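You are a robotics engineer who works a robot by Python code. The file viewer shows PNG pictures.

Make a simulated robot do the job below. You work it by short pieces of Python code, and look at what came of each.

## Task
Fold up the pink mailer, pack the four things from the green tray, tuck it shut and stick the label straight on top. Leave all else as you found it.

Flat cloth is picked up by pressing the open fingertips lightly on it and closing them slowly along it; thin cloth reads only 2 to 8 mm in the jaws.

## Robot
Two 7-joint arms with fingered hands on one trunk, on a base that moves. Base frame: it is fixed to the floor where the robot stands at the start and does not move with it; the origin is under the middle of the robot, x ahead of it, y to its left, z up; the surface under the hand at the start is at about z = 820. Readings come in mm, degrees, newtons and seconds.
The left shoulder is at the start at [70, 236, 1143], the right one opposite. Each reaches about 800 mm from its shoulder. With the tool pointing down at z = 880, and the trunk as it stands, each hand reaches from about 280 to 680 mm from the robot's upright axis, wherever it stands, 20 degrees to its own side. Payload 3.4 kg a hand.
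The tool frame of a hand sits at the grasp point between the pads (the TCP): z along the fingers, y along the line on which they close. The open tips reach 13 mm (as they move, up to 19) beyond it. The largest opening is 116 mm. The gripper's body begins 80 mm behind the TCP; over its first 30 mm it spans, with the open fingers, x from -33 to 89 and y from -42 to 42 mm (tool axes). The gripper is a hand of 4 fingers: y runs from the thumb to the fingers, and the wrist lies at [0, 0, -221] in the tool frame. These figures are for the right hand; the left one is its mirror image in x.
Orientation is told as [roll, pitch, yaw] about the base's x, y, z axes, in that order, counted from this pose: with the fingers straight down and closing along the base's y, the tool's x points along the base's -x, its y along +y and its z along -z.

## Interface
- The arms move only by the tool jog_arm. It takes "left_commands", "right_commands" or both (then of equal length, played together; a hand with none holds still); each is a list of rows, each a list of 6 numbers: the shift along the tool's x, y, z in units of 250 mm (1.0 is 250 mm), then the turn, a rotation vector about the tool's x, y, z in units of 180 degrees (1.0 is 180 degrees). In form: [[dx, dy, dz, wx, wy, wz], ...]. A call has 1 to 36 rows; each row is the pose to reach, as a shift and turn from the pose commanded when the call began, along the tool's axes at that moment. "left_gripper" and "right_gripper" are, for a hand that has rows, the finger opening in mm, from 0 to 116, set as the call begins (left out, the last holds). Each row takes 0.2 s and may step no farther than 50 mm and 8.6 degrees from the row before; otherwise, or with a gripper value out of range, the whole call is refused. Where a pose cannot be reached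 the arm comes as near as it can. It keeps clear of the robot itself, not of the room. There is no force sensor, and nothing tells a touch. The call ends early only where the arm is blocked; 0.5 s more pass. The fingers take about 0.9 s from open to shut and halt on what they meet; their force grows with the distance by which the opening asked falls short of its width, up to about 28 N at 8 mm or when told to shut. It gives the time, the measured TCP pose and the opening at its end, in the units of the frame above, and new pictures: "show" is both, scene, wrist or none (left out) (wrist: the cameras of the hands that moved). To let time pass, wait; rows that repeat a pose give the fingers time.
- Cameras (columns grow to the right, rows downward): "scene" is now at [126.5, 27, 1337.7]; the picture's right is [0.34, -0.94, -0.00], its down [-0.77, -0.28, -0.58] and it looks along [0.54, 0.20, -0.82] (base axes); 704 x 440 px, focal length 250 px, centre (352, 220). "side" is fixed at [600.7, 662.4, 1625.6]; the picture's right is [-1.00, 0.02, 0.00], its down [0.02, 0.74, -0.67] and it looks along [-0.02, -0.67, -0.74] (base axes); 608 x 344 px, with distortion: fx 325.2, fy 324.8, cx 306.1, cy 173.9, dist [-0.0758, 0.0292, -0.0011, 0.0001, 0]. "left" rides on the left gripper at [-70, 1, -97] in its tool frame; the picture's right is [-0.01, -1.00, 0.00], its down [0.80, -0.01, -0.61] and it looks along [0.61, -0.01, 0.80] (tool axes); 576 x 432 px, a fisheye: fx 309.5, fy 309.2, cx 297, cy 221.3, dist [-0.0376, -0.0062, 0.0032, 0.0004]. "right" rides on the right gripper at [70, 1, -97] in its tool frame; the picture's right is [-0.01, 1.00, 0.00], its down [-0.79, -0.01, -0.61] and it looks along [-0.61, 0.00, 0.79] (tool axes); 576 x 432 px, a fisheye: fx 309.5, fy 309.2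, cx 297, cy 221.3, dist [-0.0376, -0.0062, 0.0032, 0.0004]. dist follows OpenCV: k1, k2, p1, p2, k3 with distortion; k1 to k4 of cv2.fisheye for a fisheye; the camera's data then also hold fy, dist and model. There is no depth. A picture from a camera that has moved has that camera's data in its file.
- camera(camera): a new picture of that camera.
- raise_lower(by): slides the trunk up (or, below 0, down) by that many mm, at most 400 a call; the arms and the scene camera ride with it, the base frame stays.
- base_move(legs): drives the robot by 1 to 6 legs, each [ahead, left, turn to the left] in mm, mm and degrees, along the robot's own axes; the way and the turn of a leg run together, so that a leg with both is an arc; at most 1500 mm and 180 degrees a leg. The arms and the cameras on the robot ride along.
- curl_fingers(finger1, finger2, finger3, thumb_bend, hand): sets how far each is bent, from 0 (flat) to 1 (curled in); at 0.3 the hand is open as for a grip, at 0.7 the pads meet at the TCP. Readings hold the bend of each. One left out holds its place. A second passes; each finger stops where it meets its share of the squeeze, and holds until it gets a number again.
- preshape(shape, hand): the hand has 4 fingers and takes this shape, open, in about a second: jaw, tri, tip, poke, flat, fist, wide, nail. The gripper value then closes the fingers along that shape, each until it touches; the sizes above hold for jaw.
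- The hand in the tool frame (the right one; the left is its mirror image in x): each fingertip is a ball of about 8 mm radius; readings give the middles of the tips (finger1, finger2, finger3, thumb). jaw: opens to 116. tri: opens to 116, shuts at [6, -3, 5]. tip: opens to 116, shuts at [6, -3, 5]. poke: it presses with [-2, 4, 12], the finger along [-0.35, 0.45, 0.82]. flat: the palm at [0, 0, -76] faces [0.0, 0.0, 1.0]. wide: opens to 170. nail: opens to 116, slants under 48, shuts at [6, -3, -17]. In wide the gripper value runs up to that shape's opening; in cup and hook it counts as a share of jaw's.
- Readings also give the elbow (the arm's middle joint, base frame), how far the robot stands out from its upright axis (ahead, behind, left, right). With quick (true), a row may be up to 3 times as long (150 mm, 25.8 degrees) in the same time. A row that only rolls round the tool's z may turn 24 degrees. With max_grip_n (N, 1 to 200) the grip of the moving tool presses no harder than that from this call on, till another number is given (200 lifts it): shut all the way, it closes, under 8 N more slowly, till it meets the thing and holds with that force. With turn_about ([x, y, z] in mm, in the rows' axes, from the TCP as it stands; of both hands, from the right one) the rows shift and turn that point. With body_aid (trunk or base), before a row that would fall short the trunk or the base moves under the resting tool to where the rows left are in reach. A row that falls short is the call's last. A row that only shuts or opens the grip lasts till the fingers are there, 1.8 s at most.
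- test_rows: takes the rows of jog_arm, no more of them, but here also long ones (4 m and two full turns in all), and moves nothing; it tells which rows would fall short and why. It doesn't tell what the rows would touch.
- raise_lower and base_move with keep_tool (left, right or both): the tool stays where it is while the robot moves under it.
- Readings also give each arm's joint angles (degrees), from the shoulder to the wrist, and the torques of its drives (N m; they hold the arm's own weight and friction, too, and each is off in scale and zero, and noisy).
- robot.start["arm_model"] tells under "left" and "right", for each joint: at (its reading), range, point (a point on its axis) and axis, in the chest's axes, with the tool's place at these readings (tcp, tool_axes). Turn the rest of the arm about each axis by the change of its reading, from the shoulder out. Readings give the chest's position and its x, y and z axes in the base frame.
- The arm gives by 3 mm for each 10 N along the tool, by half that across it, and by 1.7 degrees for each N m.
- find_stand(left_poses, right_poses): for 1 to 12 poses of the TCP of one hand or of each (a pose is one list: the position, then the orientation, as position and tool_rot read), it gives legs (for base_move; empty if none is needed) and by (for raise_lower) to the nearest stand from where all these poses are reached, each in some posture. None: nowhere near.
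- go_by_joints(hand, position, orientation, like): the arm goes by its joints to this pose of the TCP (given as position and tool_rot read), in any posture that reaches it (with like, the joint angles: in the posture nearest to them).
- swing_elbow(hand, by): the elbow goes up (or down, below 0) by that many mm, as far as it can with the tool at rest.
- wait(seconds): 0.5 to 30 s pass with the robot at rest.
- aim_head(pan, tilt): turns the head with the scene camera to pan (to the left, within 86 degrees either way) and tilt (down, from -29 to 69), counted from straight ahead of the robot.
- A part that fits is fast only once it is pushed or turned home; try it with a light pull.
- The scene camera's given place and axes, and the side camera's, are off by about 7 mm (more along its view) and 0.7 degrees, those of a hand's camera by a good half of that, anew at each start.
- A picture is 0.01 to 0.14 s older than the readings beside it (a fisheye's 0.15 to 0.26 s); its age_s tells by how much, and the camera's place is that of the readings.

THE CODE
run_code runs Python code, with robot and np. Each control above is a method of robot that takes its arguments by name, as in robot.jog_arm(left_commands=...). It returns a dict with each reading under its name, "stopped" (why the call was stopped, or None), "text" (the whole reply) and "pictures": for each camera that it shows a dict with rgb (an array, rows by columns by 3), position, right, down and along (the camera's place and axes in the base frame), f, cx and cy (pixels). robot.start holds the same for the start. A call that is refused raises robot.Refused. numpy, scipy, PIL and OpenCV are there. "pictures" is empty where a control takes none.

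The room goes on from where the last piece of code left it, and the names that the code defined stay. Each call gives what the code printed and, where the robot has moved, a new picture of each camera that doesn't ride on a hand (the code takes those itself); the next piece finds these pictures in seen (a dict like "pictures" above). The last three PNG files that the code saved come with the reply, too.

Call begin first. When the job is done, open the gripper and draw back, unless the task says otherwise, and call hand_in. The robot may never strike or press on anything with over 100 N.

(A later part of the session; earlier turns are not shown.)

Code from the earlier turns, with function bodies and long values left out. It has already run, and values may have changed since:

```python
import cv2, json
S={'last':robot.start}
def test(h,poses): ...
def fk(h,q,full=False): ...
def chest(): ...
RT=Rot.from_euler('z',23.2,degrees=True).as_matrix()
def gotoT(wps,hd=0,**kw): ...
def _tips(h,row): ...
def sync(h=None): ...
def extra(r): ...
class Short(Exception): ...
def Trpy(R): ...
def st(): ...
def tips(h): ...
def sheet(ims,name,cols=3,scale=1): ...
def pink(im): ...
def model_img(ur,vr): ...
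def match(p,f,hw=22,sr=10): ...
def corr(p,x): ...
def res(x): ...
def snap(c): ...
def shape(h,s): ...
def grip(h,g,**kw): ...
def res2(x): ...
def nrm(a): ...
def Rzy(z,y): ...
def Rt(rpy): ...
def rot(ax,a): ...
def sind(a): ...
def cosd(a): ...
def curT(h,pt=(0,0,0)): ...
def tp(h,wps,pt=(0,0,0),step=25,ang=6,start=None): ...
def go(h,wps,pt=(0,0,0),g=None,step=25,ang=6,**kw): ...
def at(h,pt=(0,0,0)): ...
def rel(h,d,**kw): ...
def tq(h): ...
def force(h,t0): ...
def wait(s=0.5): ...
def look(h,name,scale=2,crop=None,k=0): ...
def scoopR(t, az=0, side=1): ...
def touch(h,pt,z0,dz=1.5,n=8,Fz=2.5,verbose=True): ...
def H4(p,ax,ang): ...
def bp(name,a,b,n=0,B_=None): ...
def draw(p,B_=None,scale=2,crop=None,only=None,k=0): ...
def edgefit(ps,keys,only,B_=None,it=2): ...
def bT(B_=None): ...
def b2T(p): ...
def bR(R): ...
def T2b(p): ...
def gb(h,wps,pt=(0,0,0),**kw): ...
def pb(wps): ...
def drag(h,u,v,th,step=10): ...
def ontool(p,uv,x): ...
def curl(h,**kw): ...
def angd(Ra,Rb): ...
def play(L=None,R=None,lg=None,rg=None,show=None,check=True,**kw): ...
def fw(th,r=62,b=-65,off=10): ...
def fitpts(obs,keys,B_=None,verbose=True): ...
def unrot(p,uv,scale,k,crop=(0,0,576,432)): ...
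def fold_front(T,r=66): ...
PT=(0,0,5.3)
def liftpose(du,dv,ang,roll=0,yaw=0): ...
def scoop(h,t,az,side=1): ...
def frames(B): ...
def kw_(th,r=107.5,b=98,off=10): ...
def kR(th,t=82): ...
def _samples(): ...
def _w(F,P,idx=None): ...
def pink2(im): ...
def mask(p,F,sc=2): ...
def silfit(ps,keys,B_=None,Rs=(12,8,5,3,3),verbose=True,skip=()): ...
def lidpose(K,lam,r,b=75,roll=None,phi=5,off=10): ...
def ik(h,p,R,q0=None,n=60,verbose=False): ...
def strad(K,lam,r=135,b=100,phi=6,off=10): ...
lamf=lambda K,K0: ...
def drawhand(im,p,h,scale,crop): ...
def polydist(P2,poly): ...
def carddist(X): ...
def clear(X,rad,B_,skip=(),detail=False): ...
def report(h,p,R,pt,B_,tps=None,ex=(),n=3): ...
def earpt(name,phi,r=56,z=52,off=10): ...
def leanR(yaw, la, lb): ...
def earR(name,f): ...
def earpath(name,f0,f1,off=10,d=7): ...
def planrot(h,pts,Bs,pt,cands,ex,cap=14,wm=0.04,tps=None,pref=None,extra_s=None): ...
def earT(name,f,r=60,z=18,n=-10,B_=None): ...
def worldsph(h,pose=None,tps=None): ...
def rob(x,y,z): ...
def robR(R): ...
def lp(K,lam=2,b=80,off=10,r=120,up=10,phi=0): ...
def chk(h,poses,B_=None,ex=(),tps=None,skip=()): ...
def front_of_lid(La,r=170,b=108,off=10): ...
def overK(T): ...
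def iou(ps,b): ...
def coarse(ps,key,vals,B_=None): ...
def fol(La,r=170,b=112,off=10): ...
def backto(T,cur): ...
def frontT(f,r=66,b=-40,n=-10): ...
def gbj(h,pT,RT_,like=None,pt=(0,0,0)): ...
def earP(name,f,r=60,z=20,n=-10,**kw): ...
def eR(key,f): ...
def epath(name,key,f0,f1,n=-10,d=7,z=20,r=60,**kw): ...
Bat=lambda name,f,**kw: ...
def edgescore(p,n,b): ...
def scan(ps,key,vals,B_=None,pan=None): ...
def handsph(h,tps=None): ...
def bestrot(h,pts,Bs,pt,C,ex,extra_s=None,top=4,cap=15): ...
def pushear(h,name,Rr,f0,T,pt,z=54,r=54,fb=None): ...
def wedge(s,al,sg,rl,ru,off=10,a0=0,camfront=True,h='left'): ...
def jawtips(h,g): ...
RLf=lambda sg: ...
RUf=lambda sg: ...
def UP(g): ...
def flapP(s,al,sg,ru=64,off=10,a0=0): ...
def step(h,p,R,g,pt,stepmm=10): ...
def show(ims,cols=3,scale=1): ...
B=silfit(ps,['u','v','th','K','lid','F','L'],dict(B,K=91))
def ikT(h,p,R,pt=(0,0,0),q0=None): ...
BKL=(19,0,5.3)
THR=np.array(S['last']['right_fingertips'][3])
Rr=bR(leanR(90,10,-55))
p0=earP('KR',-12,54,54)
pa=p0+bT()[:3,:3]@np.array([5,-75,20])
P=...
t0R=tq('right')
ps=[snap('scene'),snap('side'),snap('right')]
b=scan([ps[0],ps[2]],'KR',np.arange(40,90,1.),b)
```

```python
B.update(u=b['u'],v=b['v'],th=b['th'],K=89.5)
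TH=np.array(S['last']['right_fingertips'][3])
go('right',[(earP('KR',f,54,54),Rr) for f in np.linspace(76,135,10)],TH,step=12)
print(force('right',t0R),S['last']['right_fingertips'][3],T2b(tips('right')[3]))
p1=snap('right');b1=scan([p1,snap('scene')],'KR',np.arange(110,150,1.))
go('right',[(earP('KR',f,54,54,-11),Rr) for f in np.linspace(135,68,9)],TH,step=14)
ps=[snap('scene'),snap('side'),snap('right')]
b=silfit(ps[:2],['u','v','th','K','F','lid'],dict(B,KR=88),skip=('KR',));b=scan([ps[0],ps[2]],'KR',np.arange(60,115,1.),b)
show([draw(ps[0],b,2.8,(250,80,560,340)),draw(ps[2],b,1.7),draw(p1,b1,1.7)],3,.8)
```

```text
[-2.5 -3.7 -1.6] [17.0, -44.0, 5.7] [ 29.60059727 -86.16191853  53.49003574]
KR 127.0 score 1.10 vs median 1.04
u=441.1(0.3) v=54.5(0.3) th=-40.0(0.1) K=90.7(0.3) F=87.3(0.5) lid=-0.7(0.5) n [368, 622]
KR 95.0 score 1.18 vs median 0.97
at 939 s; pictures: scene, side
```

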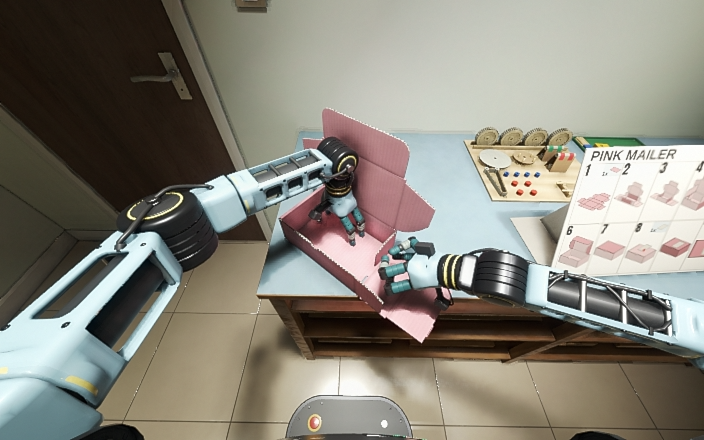

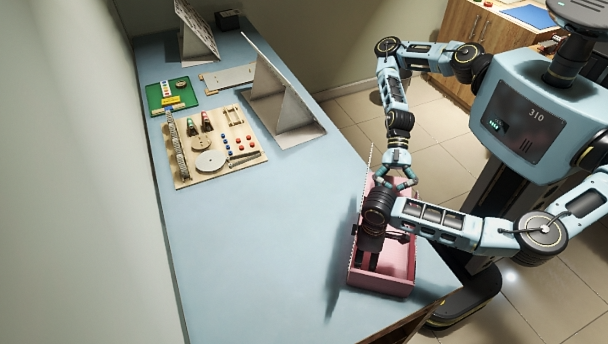

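View /workdir/runs/start0/v008.png

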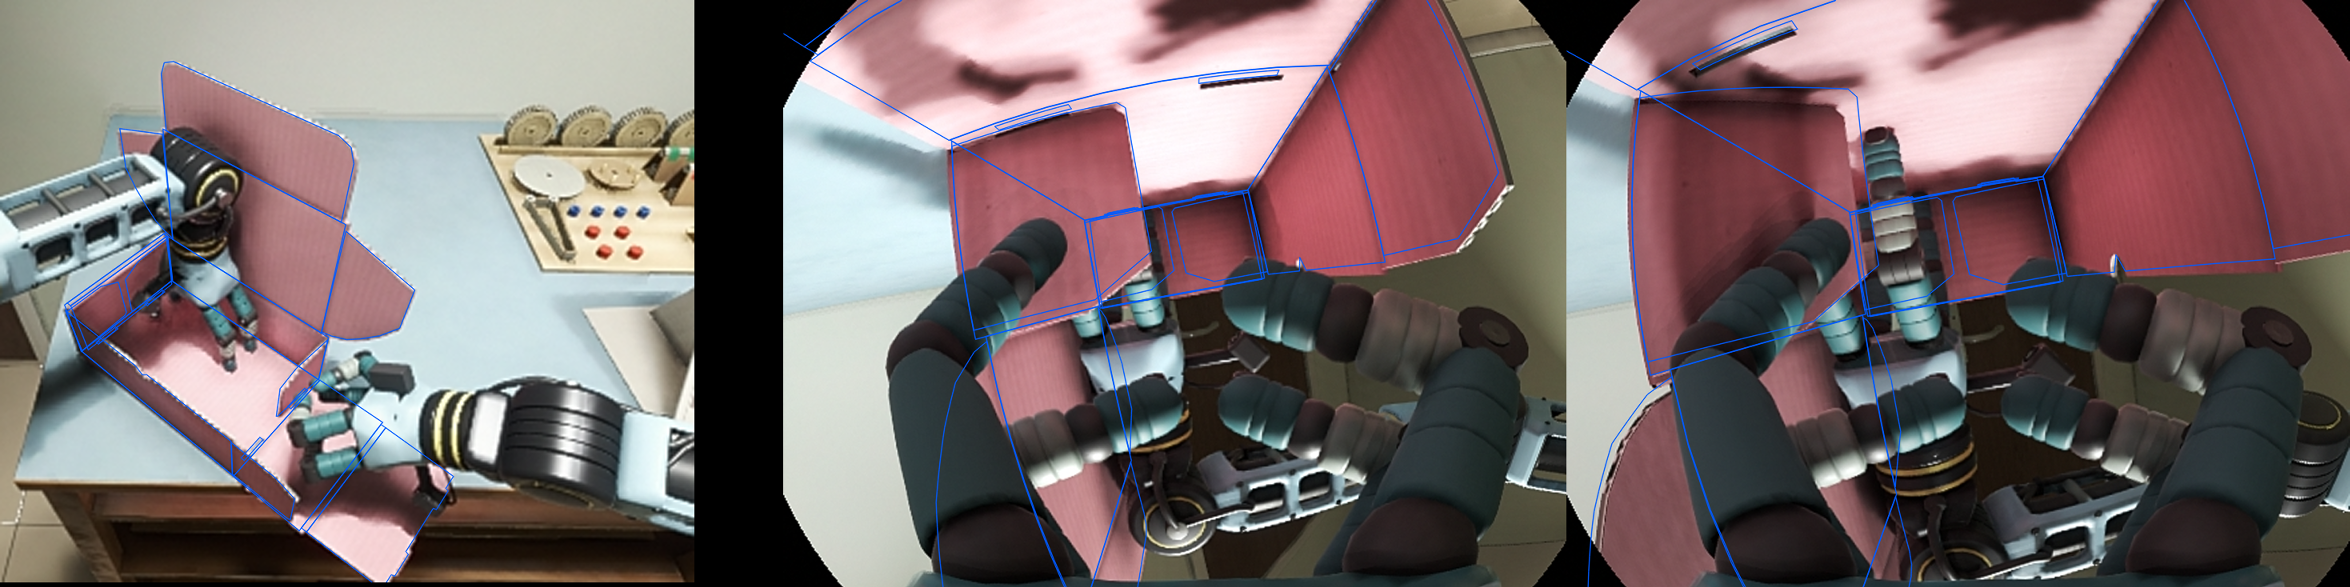

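```python
B.update(u=b['u'],v=b['v'],th=b['th'],K=90,KR=95,lid=-1,F=87.5)
p,_=curT('right',TH)
go('right',[(b2T(T2b(p)+(15,-40,25)),None)],TH)
curl('right',thumb_bend=0.4);TH=np.array(S['last']['right_fingertips'][3]);print(TH)
LS=worldsph('left')
fs=np.linspace(-12,137,18)
pts=[earP('FR',f,54,54) for f in fs];Bs=[Bat('FR',f) for f in fs]
C=[(y,la,lb) for y in range(-135,91,15) for la in range(-40,31,10) for lb in range(-70,1,10)]
for c,cl in bestrot('right',pts,Bs,TH,C,('t3',),LS,top=14):
    Rr_=bR(leanR(*c));print(c,cl,[ikT('right',pts[i],Rr_,TH) for i in (0,8,17)])
```

```text
[ 18.9 -52.5   5.3]
(-135, -10, -20) 2 [(array([  89.,   42., -109.,  144.,   53.,  -77., -169.]), 12.4), (array([ 114.,   44., -131.,  141.,   58.,  -56., -172.]), 0.0), (array([ 114.,   29., -128.,  126.,   66.,  -51., -172.]), 0.1)]
(-120, -10, -20) 2 [(array([ 117.,   32., -131.,  144.,   58.,  -56., -172.]), 6.3), (array([ 132.,   27., -147.,  139.,   58.,  -38., -172.]), 5.5), (array([ 134.,    8., -147.,  125.,   70.,  -26., -172.]), 5.0)]
(-30, -10, -20) 2 [(array([ 55.,  31., -71., 132.,  46., -99.,  65.]), 0.0), (array([ 62.,  38., -72., 124.,  54., -90.,  57.]), 0.0), (array([ 65.,  25., -73., 108.,  53., -89.,  54.]), 0.0)]
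(0, -10, -20) 2 [(array([ 61.,  26., -77., 129.,  48., -98.,  41.]), 0.0), (array([ 67.,  33., -77., 123.,  54., -89.,  33.]), 0.0), (array([ 70.,  21., -78., 106.,  55., -87.,  29.]), 0.0)]
(30, -10, -20) 2 [(array([ 66.,  22., -83., 129.,  49., -97.,  18.]), 0.0), (array([ 70.,  30., -82., 124.,  54., -89.,   9.]), 0.0), (array([ 73.,  18., -83., 107.,  56., -86.,   5.]), 0.0)]
(15, -10, -20) 2 [(array([ 64.,  24., -80., 129.,  49., -98.,  30.]), 0.0), (array([ 69.,  31., -80., 123.,  54., -89.,  21.]), 0.0), (array([ 72.,  19., -81., 106.,  55., -86.,  17.]), 0.0)]
(45, -10, -30) 2 [(array([ 58.,  26., -83., 138.,  35., -95.,   3.]), 0.0), (array([ 63.,  35., -81., 134.,  42., -85.,  -4.]), 0.0), (array([ 67.,  24., -82., 118.,  45., -82.,  -7.]), 0.0)]
(30, -10, -30) 2 [(array([ 56.,  28., -79., 138.,  35., -95.,  15.]), 0.0), (array([ 62.,  36., -78., 133.,  44., -84.,   8.]), 0.0), (array([ 66.,  24., -79., 117.,  45., -82.,   5.]), 0.0)]
(15, -10, -30) 2 [(array([ 54.,  30., -76., 137.,  36., -94.,  26.]), 0.0), (array([ 60.,  38., -75., 132.,  45., -84.,  20.]), 0.0), (array([ 64.,  26., -76., 116.,  46., -82.,  17.]), 0.0)]
(0, -10, -30) 2 [(array([ 51.,  32., -72., 138.,  36., -94.,  37.]), 0.0), (array([ 59.,  40., -72., 131.,  45., -83.,  31.]), 0.0), (array([ 62.,  27., -73., 115.,  46., -82.,  29.]), 0.0)]
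(-15, -10, -30) 2 [(array([ 48.,  34., -69., 138.,  36., -93.,  49.]), 0.0), (array([ 56.,  42., -69., 131.,  46., -82.,  43.]), 0.0), (array([ 60.,  29., -71., 116.,  45., -82.,  41.]), 0.0)]
(-30, -10, -30) 2 [(array([ 44.,  37., -65., 139.,  36., -93.,  60.]), 0.0), (array([ 53.,  45., -67., 132.,  46., -81.,  56.]), 0.0), (array([ 57.,  31., -68., 117.,  45., -82.,  53.]), 0.0)]
(-135, -10, -30) 2 [(array([  80.,   48., -109.,  144.,   38.,  -70., -172.]), 27.8), (array([ 103.,   56., -129.,  144.,   39.,  -54., -172.]), 0.0), (array([  98.,   42., -120.,  131.,   46.,  -54., -172.]), 0.0)]
(-120, -10, -30) 2 [(array([ 109.,   39., -132.,  144.,   42.,  -55., -172.]), 22.3), (array([ 124.,   42., -147.,  142.,   38.,  -41., -172.]), 0.0), (array([ 119.,   29., -139.,  129.,   48.,  -38., -172.]), 0.0)]
at 941 s; pictures: scene, side
```

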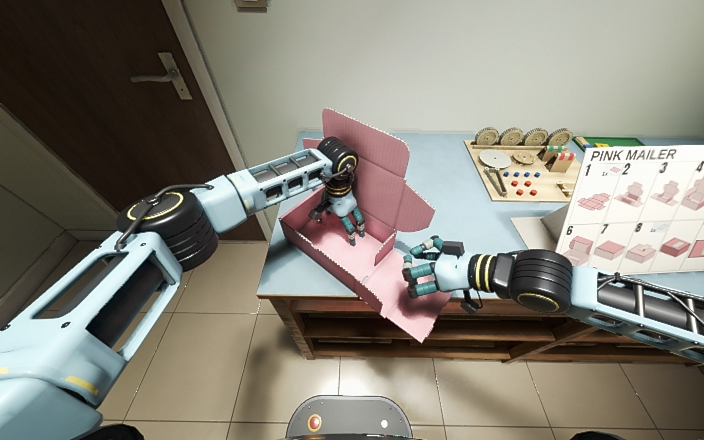

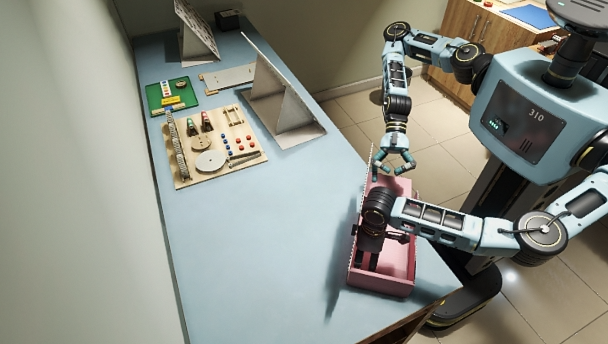

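```python
for c in [(-30,-10,-20),(0,-10,-25),(-30,-15,-25),(-15,-15,-25)]:
    Rr=bR(leanR(*c));print(c)
    for f in (-12,20,55,90,115,137):
        p=earP('FR',f,54,54);W=worldsph('right',(p-Rr@TH,Rr));dl=(np.linalg.norm(W[:,None,:3]-LS[None,:,:3],axis=2)-W[:,None,3]-LS[None,:,3]).min()
        print('  ',f,report('right',p,Rr,TH,Bat('FR',f),ex=('t3',),n=4),round(dl),ikT('right',p,Rr,TH)[0][3])
```

```text
(-30, -10, -20)
   -12 FR/d3:13 F/t0:13 KR/t1:57 R/d3:60 105 132.0
   20 FR/d3:3 F/t0:33 KR/t1:44 R/d3:57 94 131.0
   55 FR/d3:5 KR/t1:24 lid/p1:33 WR/p1:33 71 125.0
   90 FR/d3:5 KR/t2:12 lid/p1:17 WR/p1:29 40 117.0
   115 FR/d3:4 KR/t2:14 lid/p1:18 F/d3:38 20 112.0
   137 FR/d3:2 KR/d2:26 lid/p1:27 F/d3:29 9 108.0
(0, -10, -25)
   -12 FR/d3:13 F/t1:21 R/d3:60 R1/d3:67 108 134.0
   20 FR/d3:4 F/t0:16 R/d3:57 KR/t1:57 101 133.0
   55 FR/d3:6 F/t0:30 KR/t2:36 R/d3:58 74 128.0
   90 FR/d3:6 KR/t2:25 F/t0:43 R/d3:59 44 120.0
   115 FR/d3:5 KR/d3:23 F/d3:38 base/d3:59 26 115.0
   137 FR/d3:3 F/d3:29 KR/d3:36 base/d3:58 18 111.0
(-30, -15, -25)
   -12 FR/d3:14 F/t0:19 R/d3:60 KR/t1:66 117 137.0
   20 FR/d3:5 F/t0:33 KR/t1:52 R/d3:56 107 136.0
   55 FR/d3:6 KR/t1:33 WR/p1:43 lid/p1:43 83 131.0
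   90 FR/d3:6 KR/t2:18 lid/p1:27 WR/p1:34 53 123.0
   115 FR/d3:4 KR/t2:18 lid/p1:28 F/d3:34 33 118.0
   137 FR/d3:2 F/d3:26 KR/d2:28 lid/p1:37 24 114.0
(-15, -15, -25)
   -12 FR/d3:14 F/t0:21 R/d3:60 R1/d3:67 115 135.0
   20 FR/d3:5 F/t0:21 KR/t1:54 R/d3:56 103 135.0
   55 FR/d3:6 KR/t1:37 F/t0:41 R/d3:58 80 130.0
   90 FR/d3:6 KR/t2:21 F/d3:42 lid/p1:51 52 122.0
   115 FR/d3:4 KR/d3:24 F/d3:34 lid/p1:52 30 117.0
   137 FR/d3:2 F/d3:26 KR/d2:36 base/d3:58 16 113.0
at 941 s; pictures: none, as the robot has not moved
```

```python
Rr=bR(leanR(-12,-14,-24));p0=earP('FR',-12,54,54)
P=tp('right',[(b2T((40,-215,105)),bR(leanR(50,5,-30))),(b2T((-40,-190,120)),bR(leanR(5,-3,-18))),(b2T((-101,-172,100)),bR(leanR(-12,-8,-18))),(b2T((-101,-170,70)),Rr),(p0,Rr)],TH,step=20)
print(chk('right',P))
play(R=P);t0R=tq('right')
go('right',[(earP('FR',f,54,54),Rr) for f in np.linspace(-12,70,13)],TH,step=12)
print(force('right',t0R),S['last']['right_fingertips'][3])
ps=[snap('scene'),snap('side'),snap('right')]
b=silfit(ps[:2],['u','v','th','K','F','lid'],dict(B,FR=68),skip=('KR','FR'));b=scan([ps[0],ps[2]],'FR',np.arange(40,90,1.),b)
show([draw(ps[0],b,2.6,(250,80,560,360)),draw(ps[2],b,1.6)],2)
```

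```text
(11.5, 22, 23, 'FR', 't3')
[-0.9 -1.6  0.3] [18.0, -47.8, 8.9]
u=441.0(0.3) v=55.0(0.3) th=-39.8(0.1) K=90.4(0.3) F=88.8(0.5) lid=-0.6(0.5) n [338, 605]
FR 71.0 score 1.30 vs median 1.04
at 950 s; pictures: scene, side, v009.png
```

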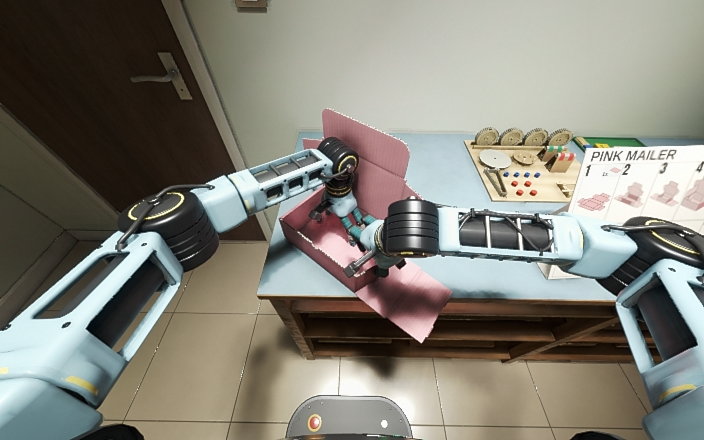

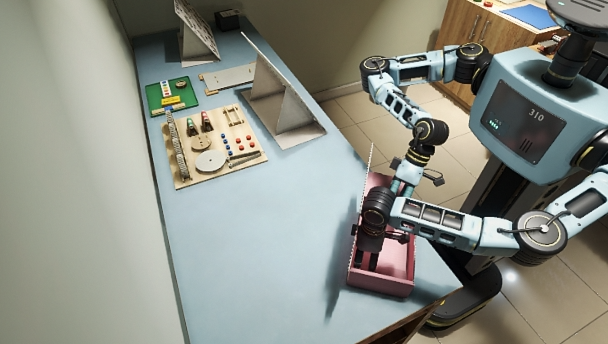

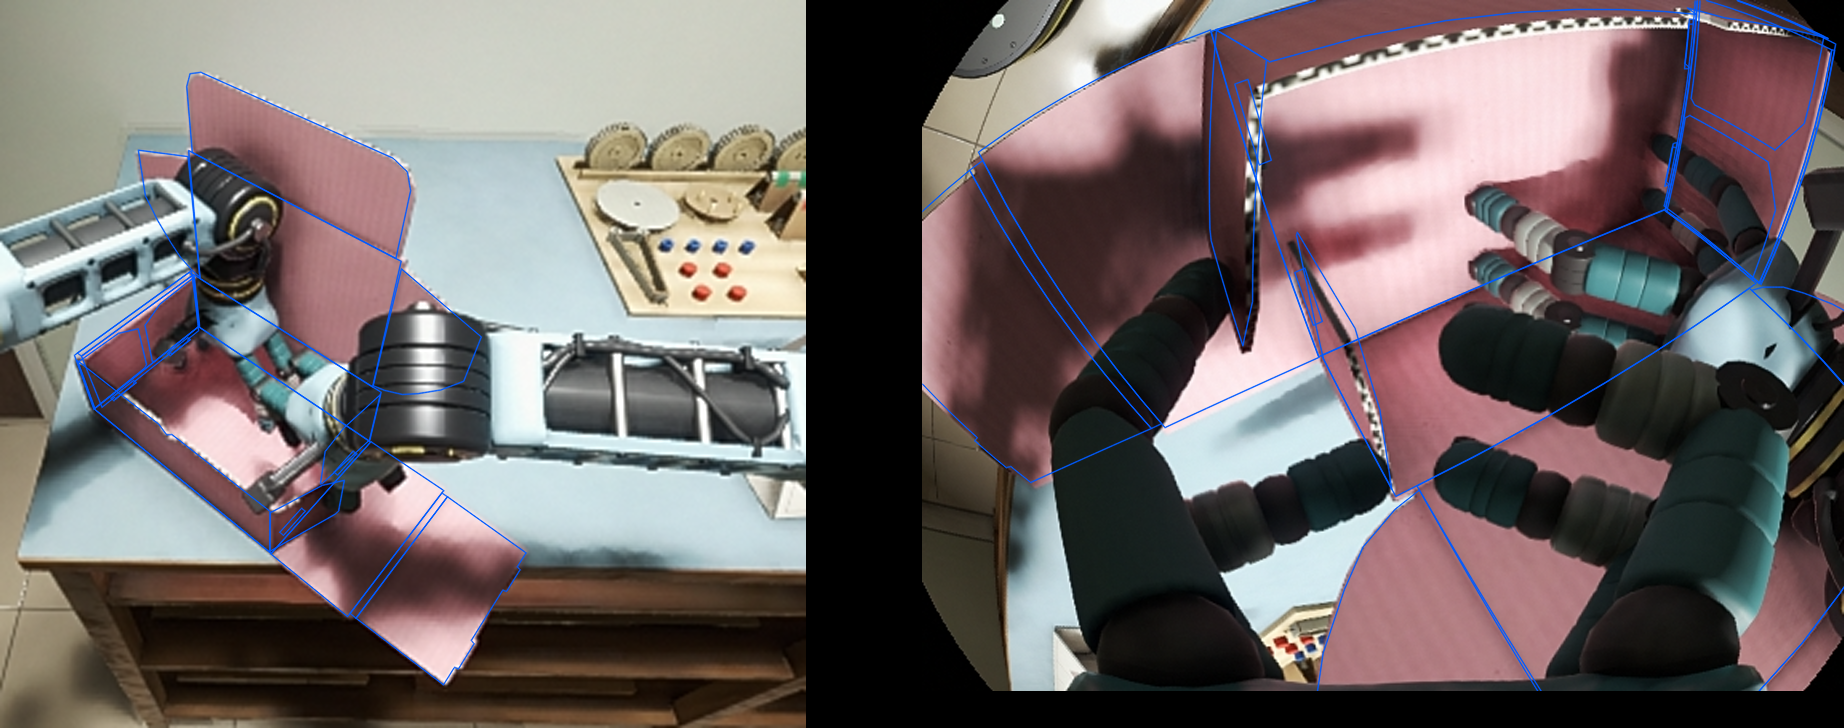

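```python
B.update(F=88.5)
TH=np.array(S['last']['right_fingertips'][3])
go('right',[(earP('FR',f,54,54),Rr) for f in np.linspace(76,128,9)],TH,step=12)
print(force('right',t0R),S['last']['right_fingertips'][3],T2b(tips('right')[3]))
go('right',[(earP('FR',f,54,54,-11),Rr) for f in np.linspace(128,62,9)],TH,step=14)
ps=[snap('scene'),snap('side'),snap('right')]
b=silfit(ps[:2],['u','v','th','K','F','lid'],dict(B,FR=88),skip=('KR','FR'));b=scan([ps[2]],'FR',np.arange(70,115,1.),b);b=scan([ps[2]],'KR',np.arange(70,115,1.),b)
show([draw(ps[2],b,1.6),cv2.resize(ps[2]['rgb'],None,fx=1.6,fy=1.6,interpolation=cv2.INTER_CUBIC)],2)
```

```text
[-1.4 -2.4 -1.2] [26.8, -57.3, 3.6] [ -39.30368141 -101.61140569   54.30231985]
u=441.3(0.3) v=55.1(0.3) th=-39.8(0.1) K=90.5(0.3) F=88.6(0.5) lid=-0.6(0.5) n [332, 609]
FR 78.0 score 0.47 vs median 0.23
KR 90.0 score 0.63 vs median 0.35
at 954 s; pictures: scene, side, v010.png
```

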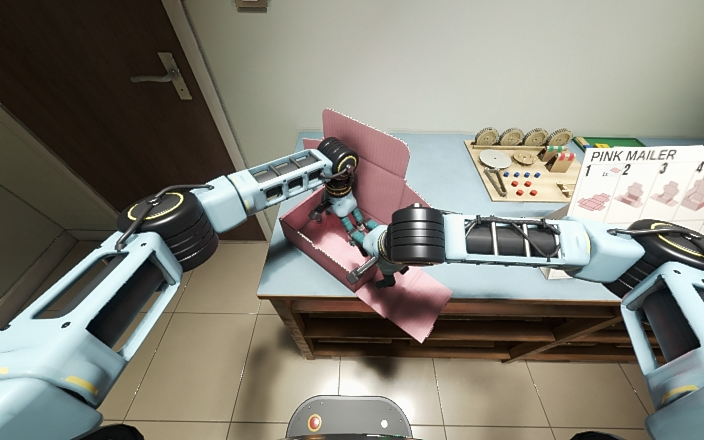

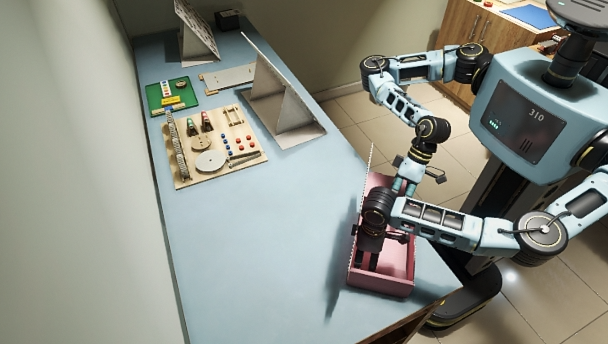

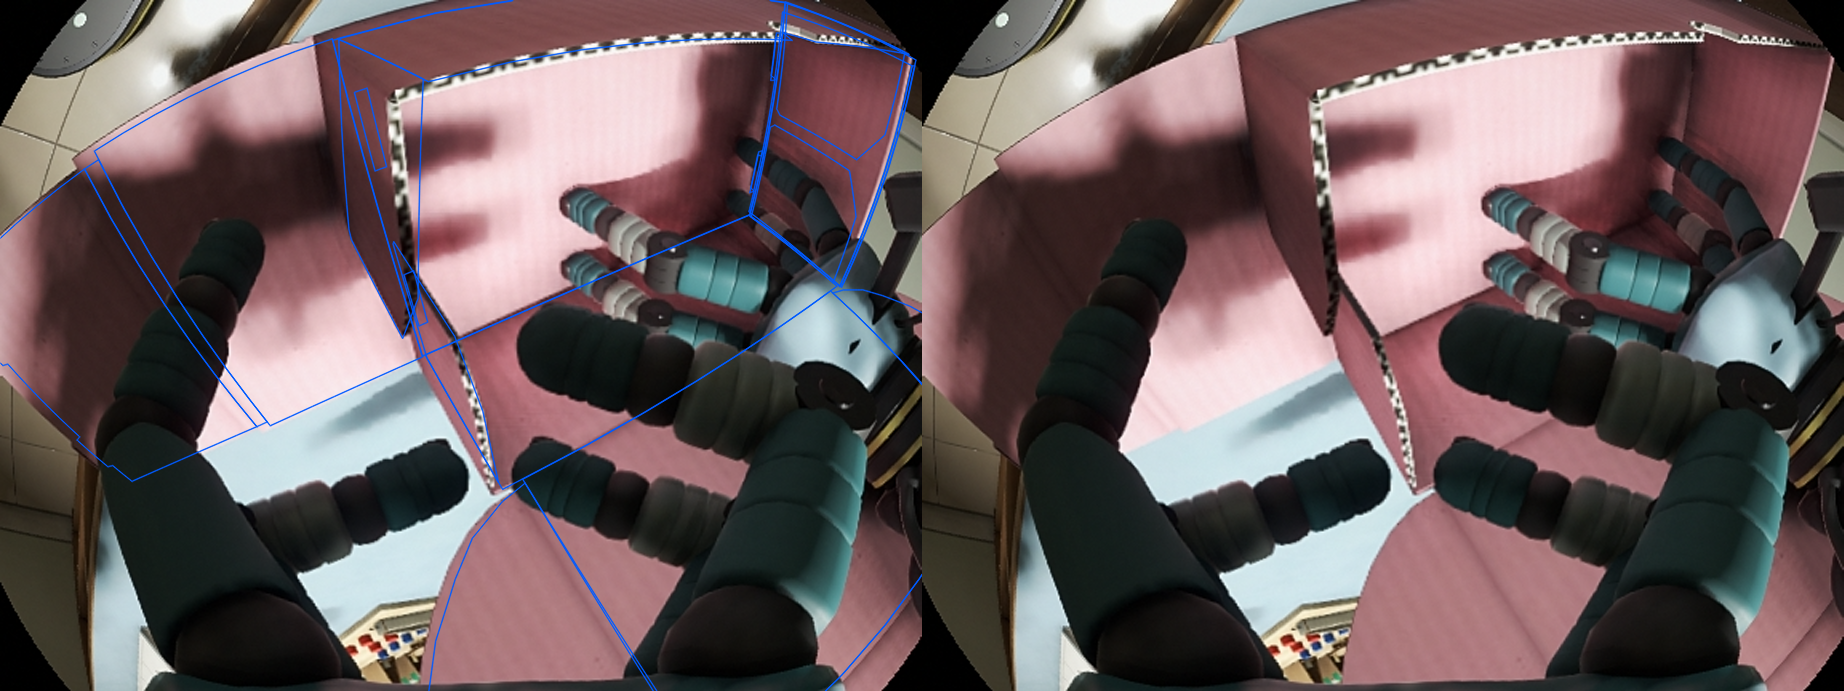

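```python
TH=np.array([26.,-57,4.])
go('right',[(earP('FR',f,54,54),Rr) for f in np.linspace(70,126,9)],TH,step=12)
def earang(name):
    t=T2b(tips('right')[3]);fs=-1 if name[0]=='F' else 1
    dx=(77.3-fs*t[0]);dy=t[1]+117.5;r=np.hypot(dx,dy);return round(90+np.degrees(np.arctan2(dy,dx))+np.degrees(np.arcsin(9.7/r)),1),round(r)
print(S['last']['right_fingertips'][3],earang('FR'))
f=126
while earang('FR')[0]<132.5 and f<146:
    f+=max(1.5,min(5,133.5-earang('FR')[0]));go('right',[(earP('FR',f,54,54),Rr)],TH);print(f,S['last']['right_fingertips'][3],earang('FR'))
go('right',[(earP('FR',f_,54,54,-11),Rr) for f_ in np.linspace(f,66,9)],TH,step=14);wait(.5)
ps=[snap('scene'),snap('side'),snap('right')]
b=silfit(ps[:2],['u','v','th','K','F','lid'],dict(B,FR=88),skip=('KR','FR'));b=scan([ps[2]],'FR',np.arange(70,115,1.),b);b=scan([ps[2]],'KR',np.arange(70,115,1.),b)
show([draw(ps[2],b,1.6),cv2.resize(ps[2]['rgb'],None,fx=1.6,fy=1.6,interpolation=cv2.INTER_CUBIC)],2)
```

```text
[30.3, -59.0, 0.2] (np.float64(128.5), 48)
131 [30.3, -59.0, 0.2] (np.float64(133.7), 49)
u=441.1(0.3) v=55.1(0.3) th=-39.8(0.1) K=90.5(0.3) F=88.7(0.5) lid=-0.7(0.5) n [337, 606]
FR 96.0 score 0.45 vs median 0.29
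KR 90.0 score 0.59 vs median 0.37
at 960 s; pictures: scene, side, v011.png
```

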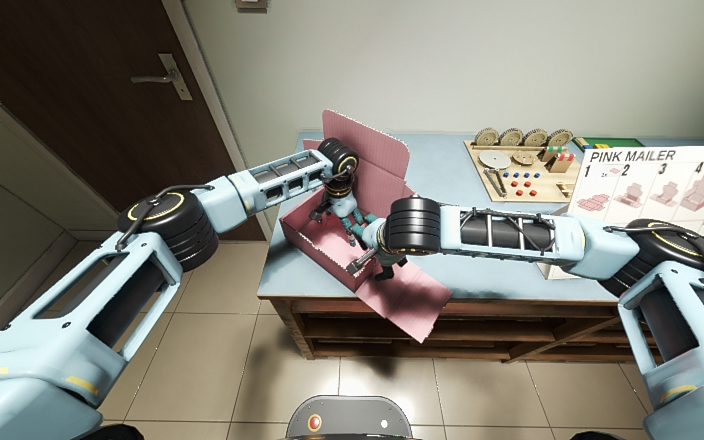

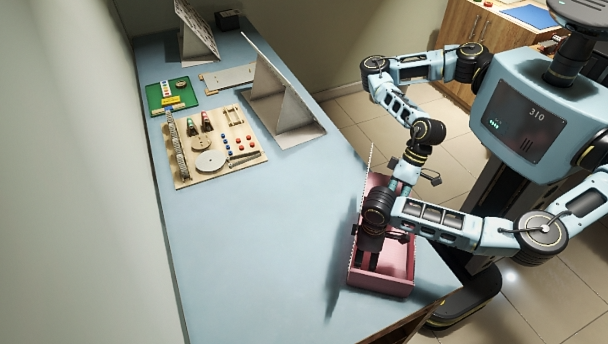

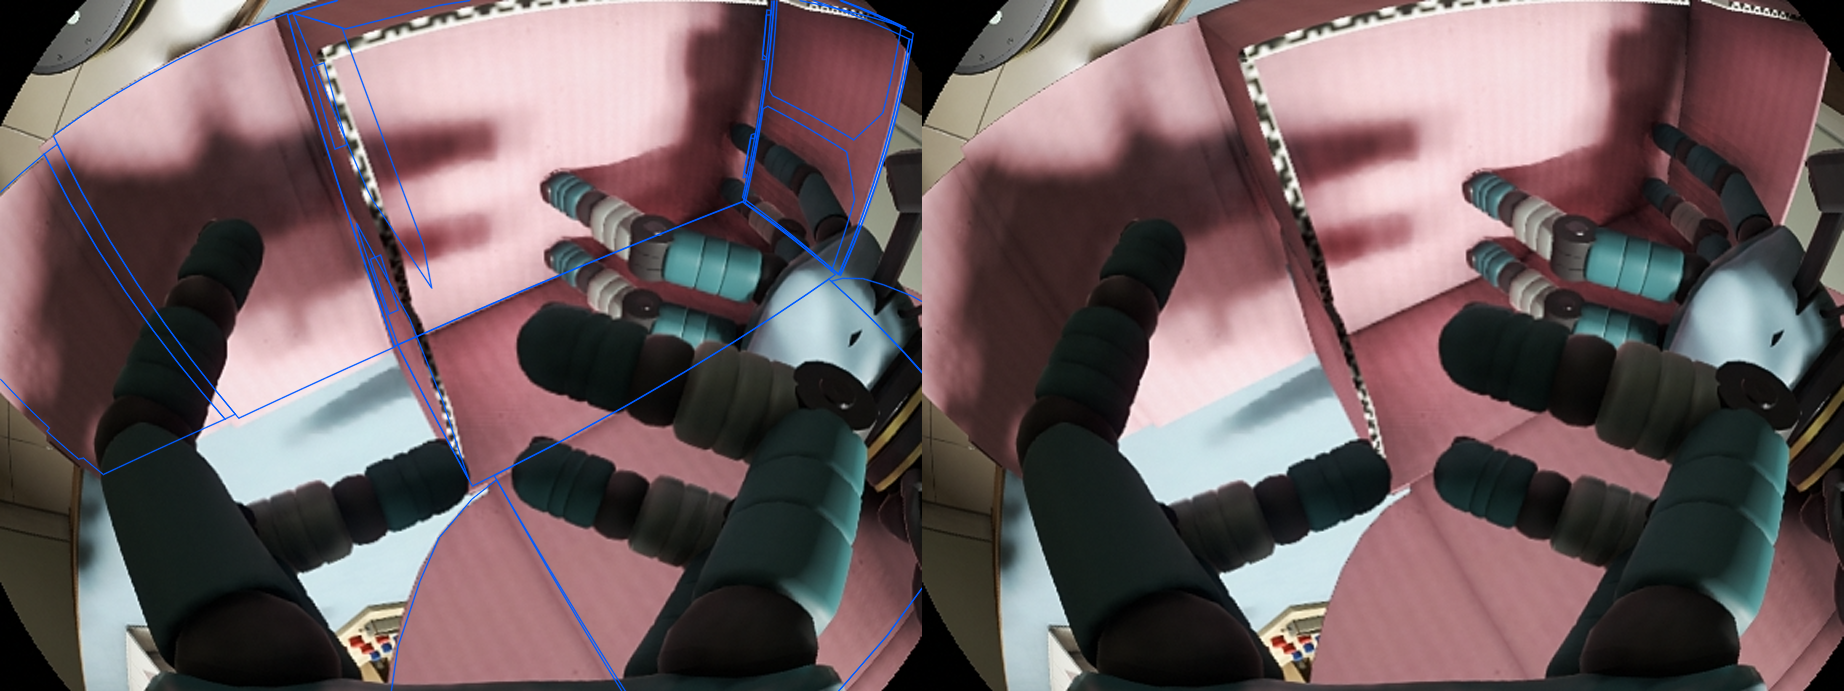

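```python
B.update(FR=90,KR=92)
p,_=curT('right',TH)
go('right',[(b2T(T2b(p)+(5,-15,65)),None),(b2T((20,-260,130)),bR(leanR(0,0,-15)))],TH)
shape('right','jaw');grip('right',6,max_grip_n=200)
seq=[(b2T((0,-330,-33)),bR(leanR(0,0,-75)),PT),(b2T((0,-274,-33)),bR(leanR(0,0,-75)),PT),(flapP(-1,45,0,66),bR(leanR(0,0,-84)),PT)]
for al,g,t in [(46,20,84),(53,35,83),(60,50,81),(67,65,79),(75,80,76),(82,92,73)]: seq.append((flapP(-1,al,26,66),bR(leanR(0,0,-t)),UP(g)))
for sg in (32,58,84,110,135,158,180):
    p,R,g,b_=wedge(-1,90,sg,RLf(sg),RUf(sg));seq.append((p,R,PT))
q=np.array([46,75,-106,111,51,32,-3.])
for p,R,pt in seq:
    q,e=ikT('right',p,R,pt,q);W=worldsph('right',(p-R@np.array(pt),R),jawtips('right',60));dl=(np.linalg.norm(W[:,None,:3]-LS[None,:,:3],axis=2)-W[:,None,3]-LS[None,:,3]).min();print(T2b(p).round(),q,e,round(dl))
ps=[snap('scene'),snap('side')]
b=silfit(ps[:2],['u','v','th','K','F','lid'],skip=('KR','FR'));b=scan([ps[0]],'FR',np.arange(70,115,1.),b);b=scan([ps[0]],'KR',np.arange(70,115,1.),b)
show([cv2.resize(ps[0]['rgb'][180:350,270:470],None,fx=4,fy=4,interpolation=cv2.INTER_CUBIC),draw(ps[0],b,4,(270,180,470,350))],2)
```

```text
[   0. -330.  -33.] [  38.   87. -113.  117.   52.   44.  -13.] 0.0 272
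[  -0. -274.  -33.] [  39.   80. -110.  118.   61.   37.  -19.] 0.0 216
[  -0. -236.  103.] [  46.   93. -102.  138.   64.   31.  -16.] 0.0 196
[   0. -210.  125.] [  48.   88. -100.  138.   73.   28.  -23.] 0.0 172
[  -0. -194.  135.] [ 49.  86. -99. 138.  80.  25. -29.] 0.0 159
[  -0. -177.  143.] [ 50.  84. -98. 138.  92.  22. -38.] 0.0 145
[  -0. -159.  149.] [ 53.  81. -97. 138. 106.  19. -50.] 0.0 131
[  -0. -138.  153.] [  60.   77. -102.  137.  126.   19.  -67.] 0.0 116
[   0. -119.  154.] [  69.   73. -108.  137.  142.   20.  -79.] 0.0 103
[   0. -110.   99.] [  78.   65. -114.  134.  157.   23.  -87.] 0.0 76
[  0. -98.  87.] [ 118.   41. -147.  132.  164.   27.  -62.] 7.3 55
[  0. -91.  71.] [ 118.   34. -147.  122.  164.   13.  -55.] 40.0 36
[  0. -91.  55.] [ 121.   26. -137.  119.   75.  -27.   49.] 0.1 18
[  0. -97.  41.] [ 116.   22. -131.  110.   95.  -41.   32.] 0.0 17
[   0. -106.   32.] [ 112.   17. -128.  102.  105.  -52.   24.] 0.0 20
[  -0. -116.   27.] [ 110.   13. -127.   96.  111.  -61.   20.] 0.0 20
u=440.8(0.3) v=54.6(0.3) th=-39.7(0.1) K=90.4(0.3) F=88.5(0.5) lid=-0.5(0.5) n [348, 621]
FR 89.0 score 0.74 vs median 0.49
KR 92.0 score 0.78 vs median 0.57
at 966 s; pictures: scene, side, v012.png
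```

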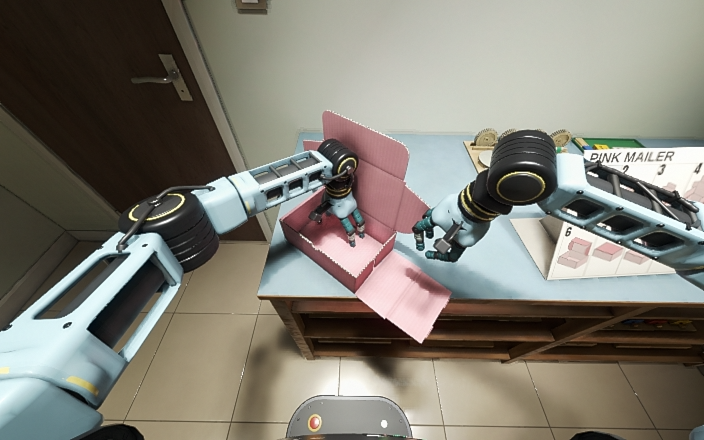

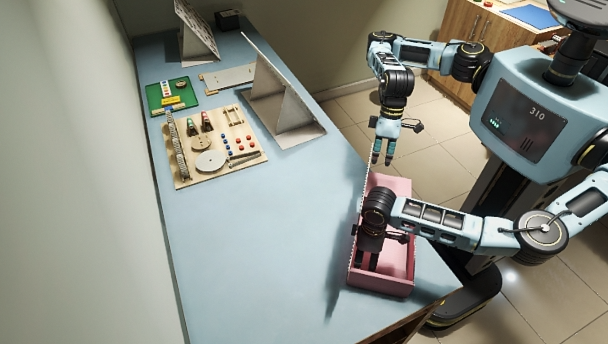

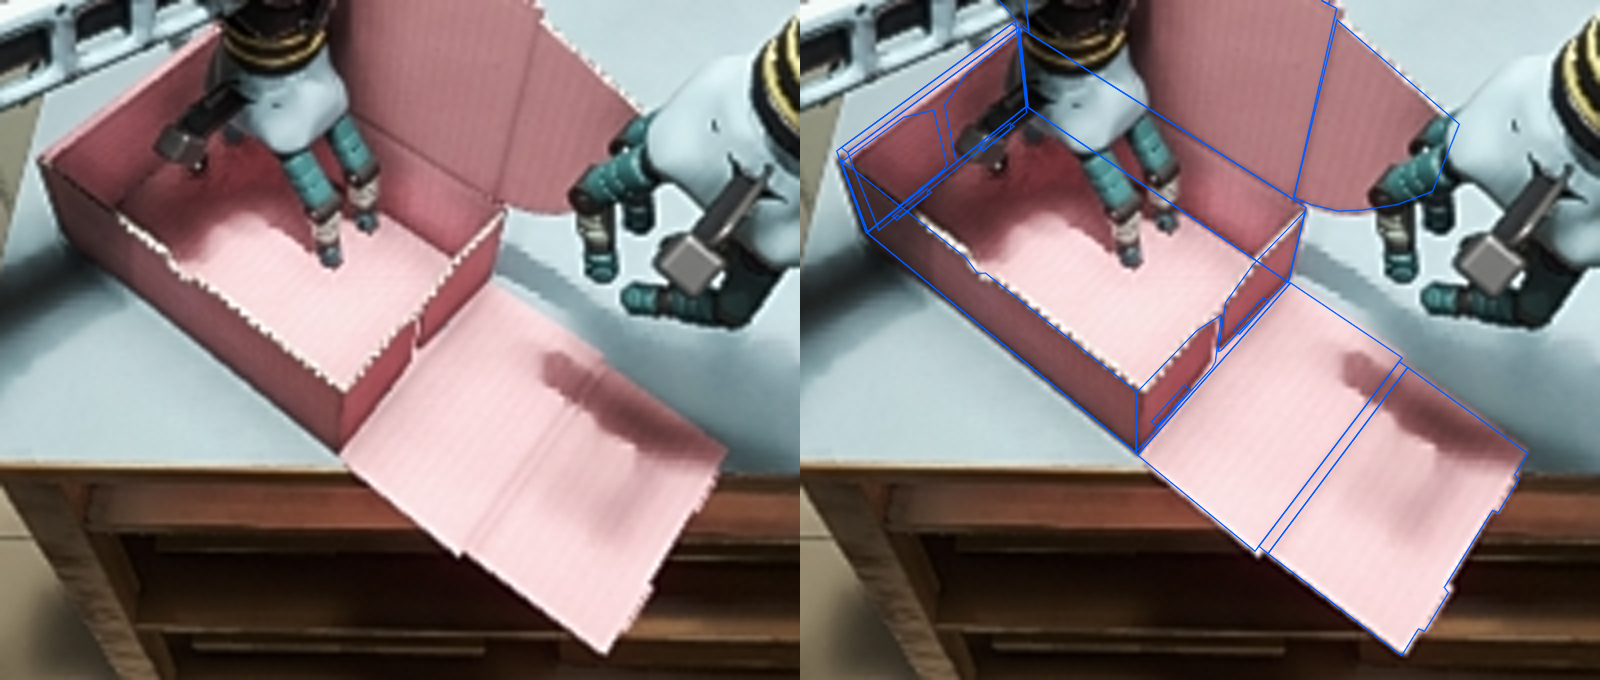

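```python
B.update(u=b['u'],v=b['v'],th=b['th'],FR=89,KR=92)
gb('left',[((36,30,22),None)],PT,step=10)
grip('left',84)
gb('left',[((55,44,16),leanR(180,3.0,0))],BKL,step=10)
print(report('left',b2T((55,44,8)),bR(leanR(180,3,0)),np.array(BKL),B,n=6))
def toposes(seq): return [(RT@(p-R@np.array(pt,float)),RT@R) for p,R,pt in seq]
pre=[(b2T((20,-340,60)),bR(leanR(0,0,-50)),PT)]
print(test('right',toposes(pre+seq)))
st()
```

```text
T/wrist:-22 lid/wrist:-22 base/t1:-1 table/t1:1 K/p2:4 L2/p2:5
right hand would fall short: row 1, 2, 3, 4, 5, 6, 7, 8, 9 (row 1: joint 4 at its end (1 is at the shoulder); short by 106.0 mm and 23.0 degrees; another posture of the arm reaches the last pose; with body_aid the robot looks for a place from which the rows are in reach)
right fingertips at the last pose, as now bent (base frame): [[335.0, 129.0, 848.0], [372.0, 119.0, 848.0], [365.0, 97.0, 850.0], [329.0, 108.0, 850.0]]
left [498.1  64.7 843.6] [  0.   -3.  140.1] jaw 83.7 err [ 1.2 -0.4  0. ] q [  77    7  -85   54 -102   88   97] elb [ 279.  258. 1096.]
right [ 344.3 -131.   972. ] [ 15.1   0.2 -39.7] jaw 4.8 err [0.3 1.9 2.1] q [ 77  60 -70 129  86 -86  18] elb [ 165. -442. 1130.]
t 969.5 base [-61.  22.] -0.1 chest z 1155.1
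at 970 s; pictures: scene, side
```

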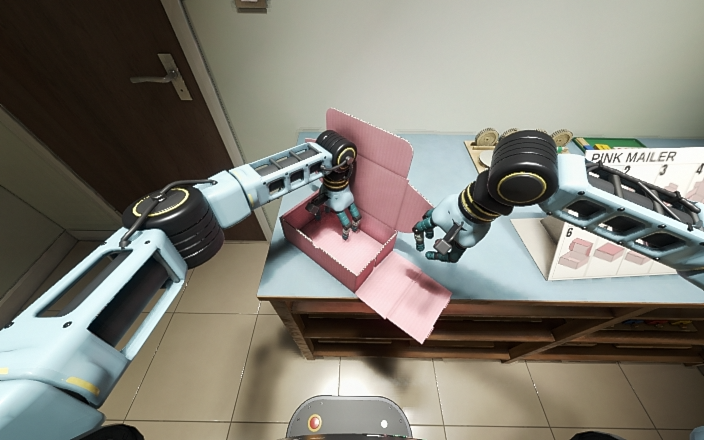

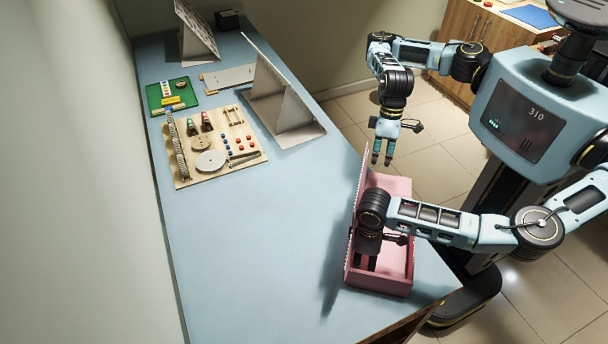

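```python
gb('left',[((10,30,60),leanR(180,-2,0)),((-5,30,115),leanR(180,-3,0))],PT)
gb('right',[((0,-270,130),None)],PT)
r=gotoT([(-45,165,0),(-45,165,-24)],keep_tool='both');st()
print(test('right',toposes(pre+seq)))
q=np.array(S['last']['right_joint angles'])
for p,R,pt in pre+seq:
    q,e=ikT('right',p,R,pt,q);print(T2b(p).round(),q,e)
```

```text
Traceback (most recent call last):
  File "code127", line 2, in <module>
    gb('right',[((0,-270,130),None)],PT)
    ~~^^^^^^^^^^^^^^^^^^^^^^^^^^^^^^^^^^
  File "code30", line 8, in gb
    return go(h,pb(wps),pt,**kw)
  File "code21", line 21, in go
    return play(L=ps,lg=g,**kw) if h=='left' else play(R=ps,rg=g,**kw)
                                                  ~~~~^^^^^^^^^^^^^^^^
  File "code35", line 18, in play
    if 'every row is in reach' not in t: raise Short('chunk %d/%d: '%(i,n)+' | '.join(l for l in t['text'].split('\n') if 'fingertips at' not in l))
                                         ^^^^^^^^^^^^^^^^^^^^^^^^^^^^^^^^^^^^^^^^^^^^^^^^^^^^^^^^^^^^^^^^^^^^^^^^^^^^^^^^^^^^^^^^^^^^^^^^^^^^^^^^^^^
Short: chunk 0/4: right hand would fall short: row 4 (row 4: joint 4 at its end (1 is at the shoulder); short by 11.0 mm and 0.0 degrees; the last pose is in reach with the trunk moved by -50.0 mm; with body_aid the robot looks for a place from which the rows are in reach)
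at 971 s; pictures: scene, side
```

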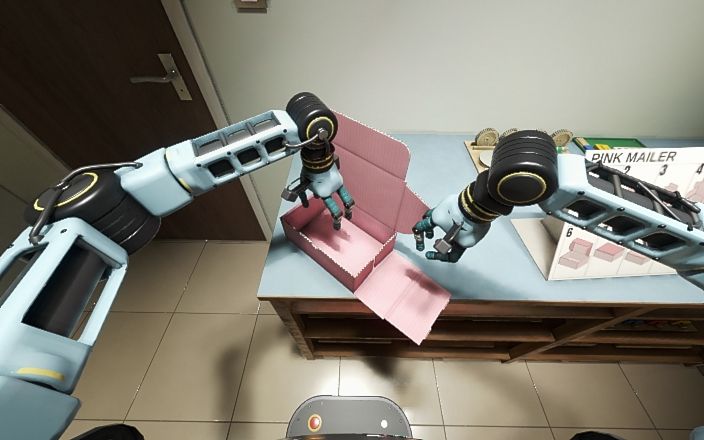

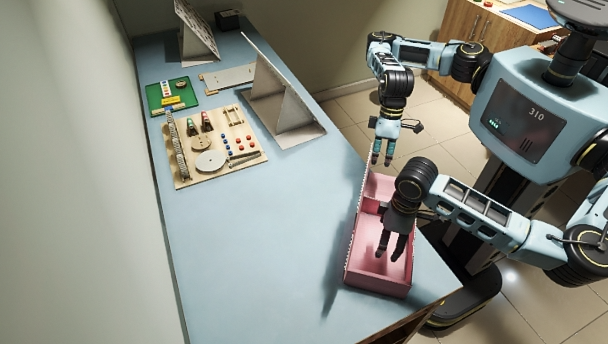

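```python
r=gotoT([(-45,165,0),(-45,165,-24)],keep_tool='both');st()
ps=[snap('scene'),snap('side')]
b=silfit(ps[:2],['u','v','th','K','F','lid'],skip=('KR','FR'));B.update(b)
def mkseq():
    seq=[(b2T((0,-330,-33)),bR(leanR(0,0,-75)),PT),(b2T((0,-274,-33)),bR(leanR(0,0,-75)),PT),(flapP(-1,45,0,66),bR(leanR(0,0,-84)),PT)]
    for al,g,t in [(46,20,84),(53,35,83),(60,50,81),(67,65,79),(75,80,76),(82,92,73)]: seq.append((flapP(-1,al,26,66),bR(leanR(0,0,-t)),UP(g)))
    for sg in (32,58,84,110,135,158,180):
        p,R,g,b_=wedge(-1,90,sg,RLf(sg),RUf(sg));seq.append((p,R,PT))
    return seq
seq=mkseq();pre=[(b2T((20,-340,60)),bR(leanR(0,0,-50)),PT)]
print(test('right',toposes(pre+seq)))
q=np.array(S['last']['right_joint angles'])
for p,R,pt in pre+seq:
    q,e=ikT('right',p,R,pt,q);print(T2b(p).round(),q,e)
show([draw(ps[0],b,2)],1)
```

```text
left [457.2  82.  939.9] [  0.2   3.  140.4] jaw 83.7 err [ 0.9 -0.1 -1.6] q [ 81  37 -77  99 -98  96 134] elb [ 384.  387. 1127.]
right [ 343.8 -131.   970.7] [ 14.7  -0.3 -39.7] jaw 4.8 err [-0.1 -0.7  0. ] q [ 81  44 -73 106  90 -87 -14] elb [  47. -322. 1126.]
t 978.4 base [-50. 161.] -24.0 chest z 1152.0
u=445.1(0.4) v=54.7(0.3) th=-40.7(0.1) K=87.0(0.3) F=88.8(0.5) lid=3.9(0.4) n [319, 495]
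every row is in reach
right fingertips at the last pose, as now bent (base frame): [[337.0, 131.0, 848.0], [374.0, 121.0, 848.0], [367.0, 99.0, 850.0], [331.0, 110.0, 850.0]]
[  20. -340.   60.] [ 64.  89. -87. 116. 131. -42. -76.] 0.0
[  -0. -330.  -33.] [   8.   69.  -49.   91.  164.  -51. -125.] 0.0
[  -0. -274.  -33.] [  13.   64.  -52.   94.  158.  -43. -120.] 0.0
[  -0. -236.  103.] [  13.   71.  -42.  113.  164.  -38. -111.] 0.0
[   0. -210.  125.] [  17.   68.  -46.  113.  160.  -34. -107.] 0.0
[   0. -194.  135.] [  21.   67.  -49.  114.  156.  -32. -103.] 0.0
[  -0. -177.  143.] [ 27.  65. -53. 115. 151. -29. -97.] 0.0
[  -0. -159.  149.] [ 33.  64. -58. 115. 145. -26. -90.] 0.0
[   0. -138.  153.] [ 40.  62. -66. 115. 138. -23. -81.] 0.0
[   0. -119.  154.] [ 49.  60. -73. 115. 130. -20. -71.] 0.0
[  -0. -110.   99.] [ 60.  56. -84. 114. 120. -17. -57.] 0.0
[ -0. -98.  87.] [ 72.  50. -90. 114.  89. -28. -18.] 0.0
[ -0. -91.  71.] [ 79.  42. -93. 110.  83. -42.  -7.] 0.0
[ -0. -91.  55.] [ 84.  33. -96. 104.  84. -54.  -2.] 0.0
[  0. -97.  41.] [ 87.  25. -99.  97.  86. -65.  -1.] 0.0
[  -0. -106.   32.] [  89.   18. -101.   90.   89.  -74.   -1.] 0.0
[   0. -116.   27.] [  89.   12. -103.   83.   91.  -81.   -2.] 0.0
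at 978 s; pictures: scene, side, v013.png
```

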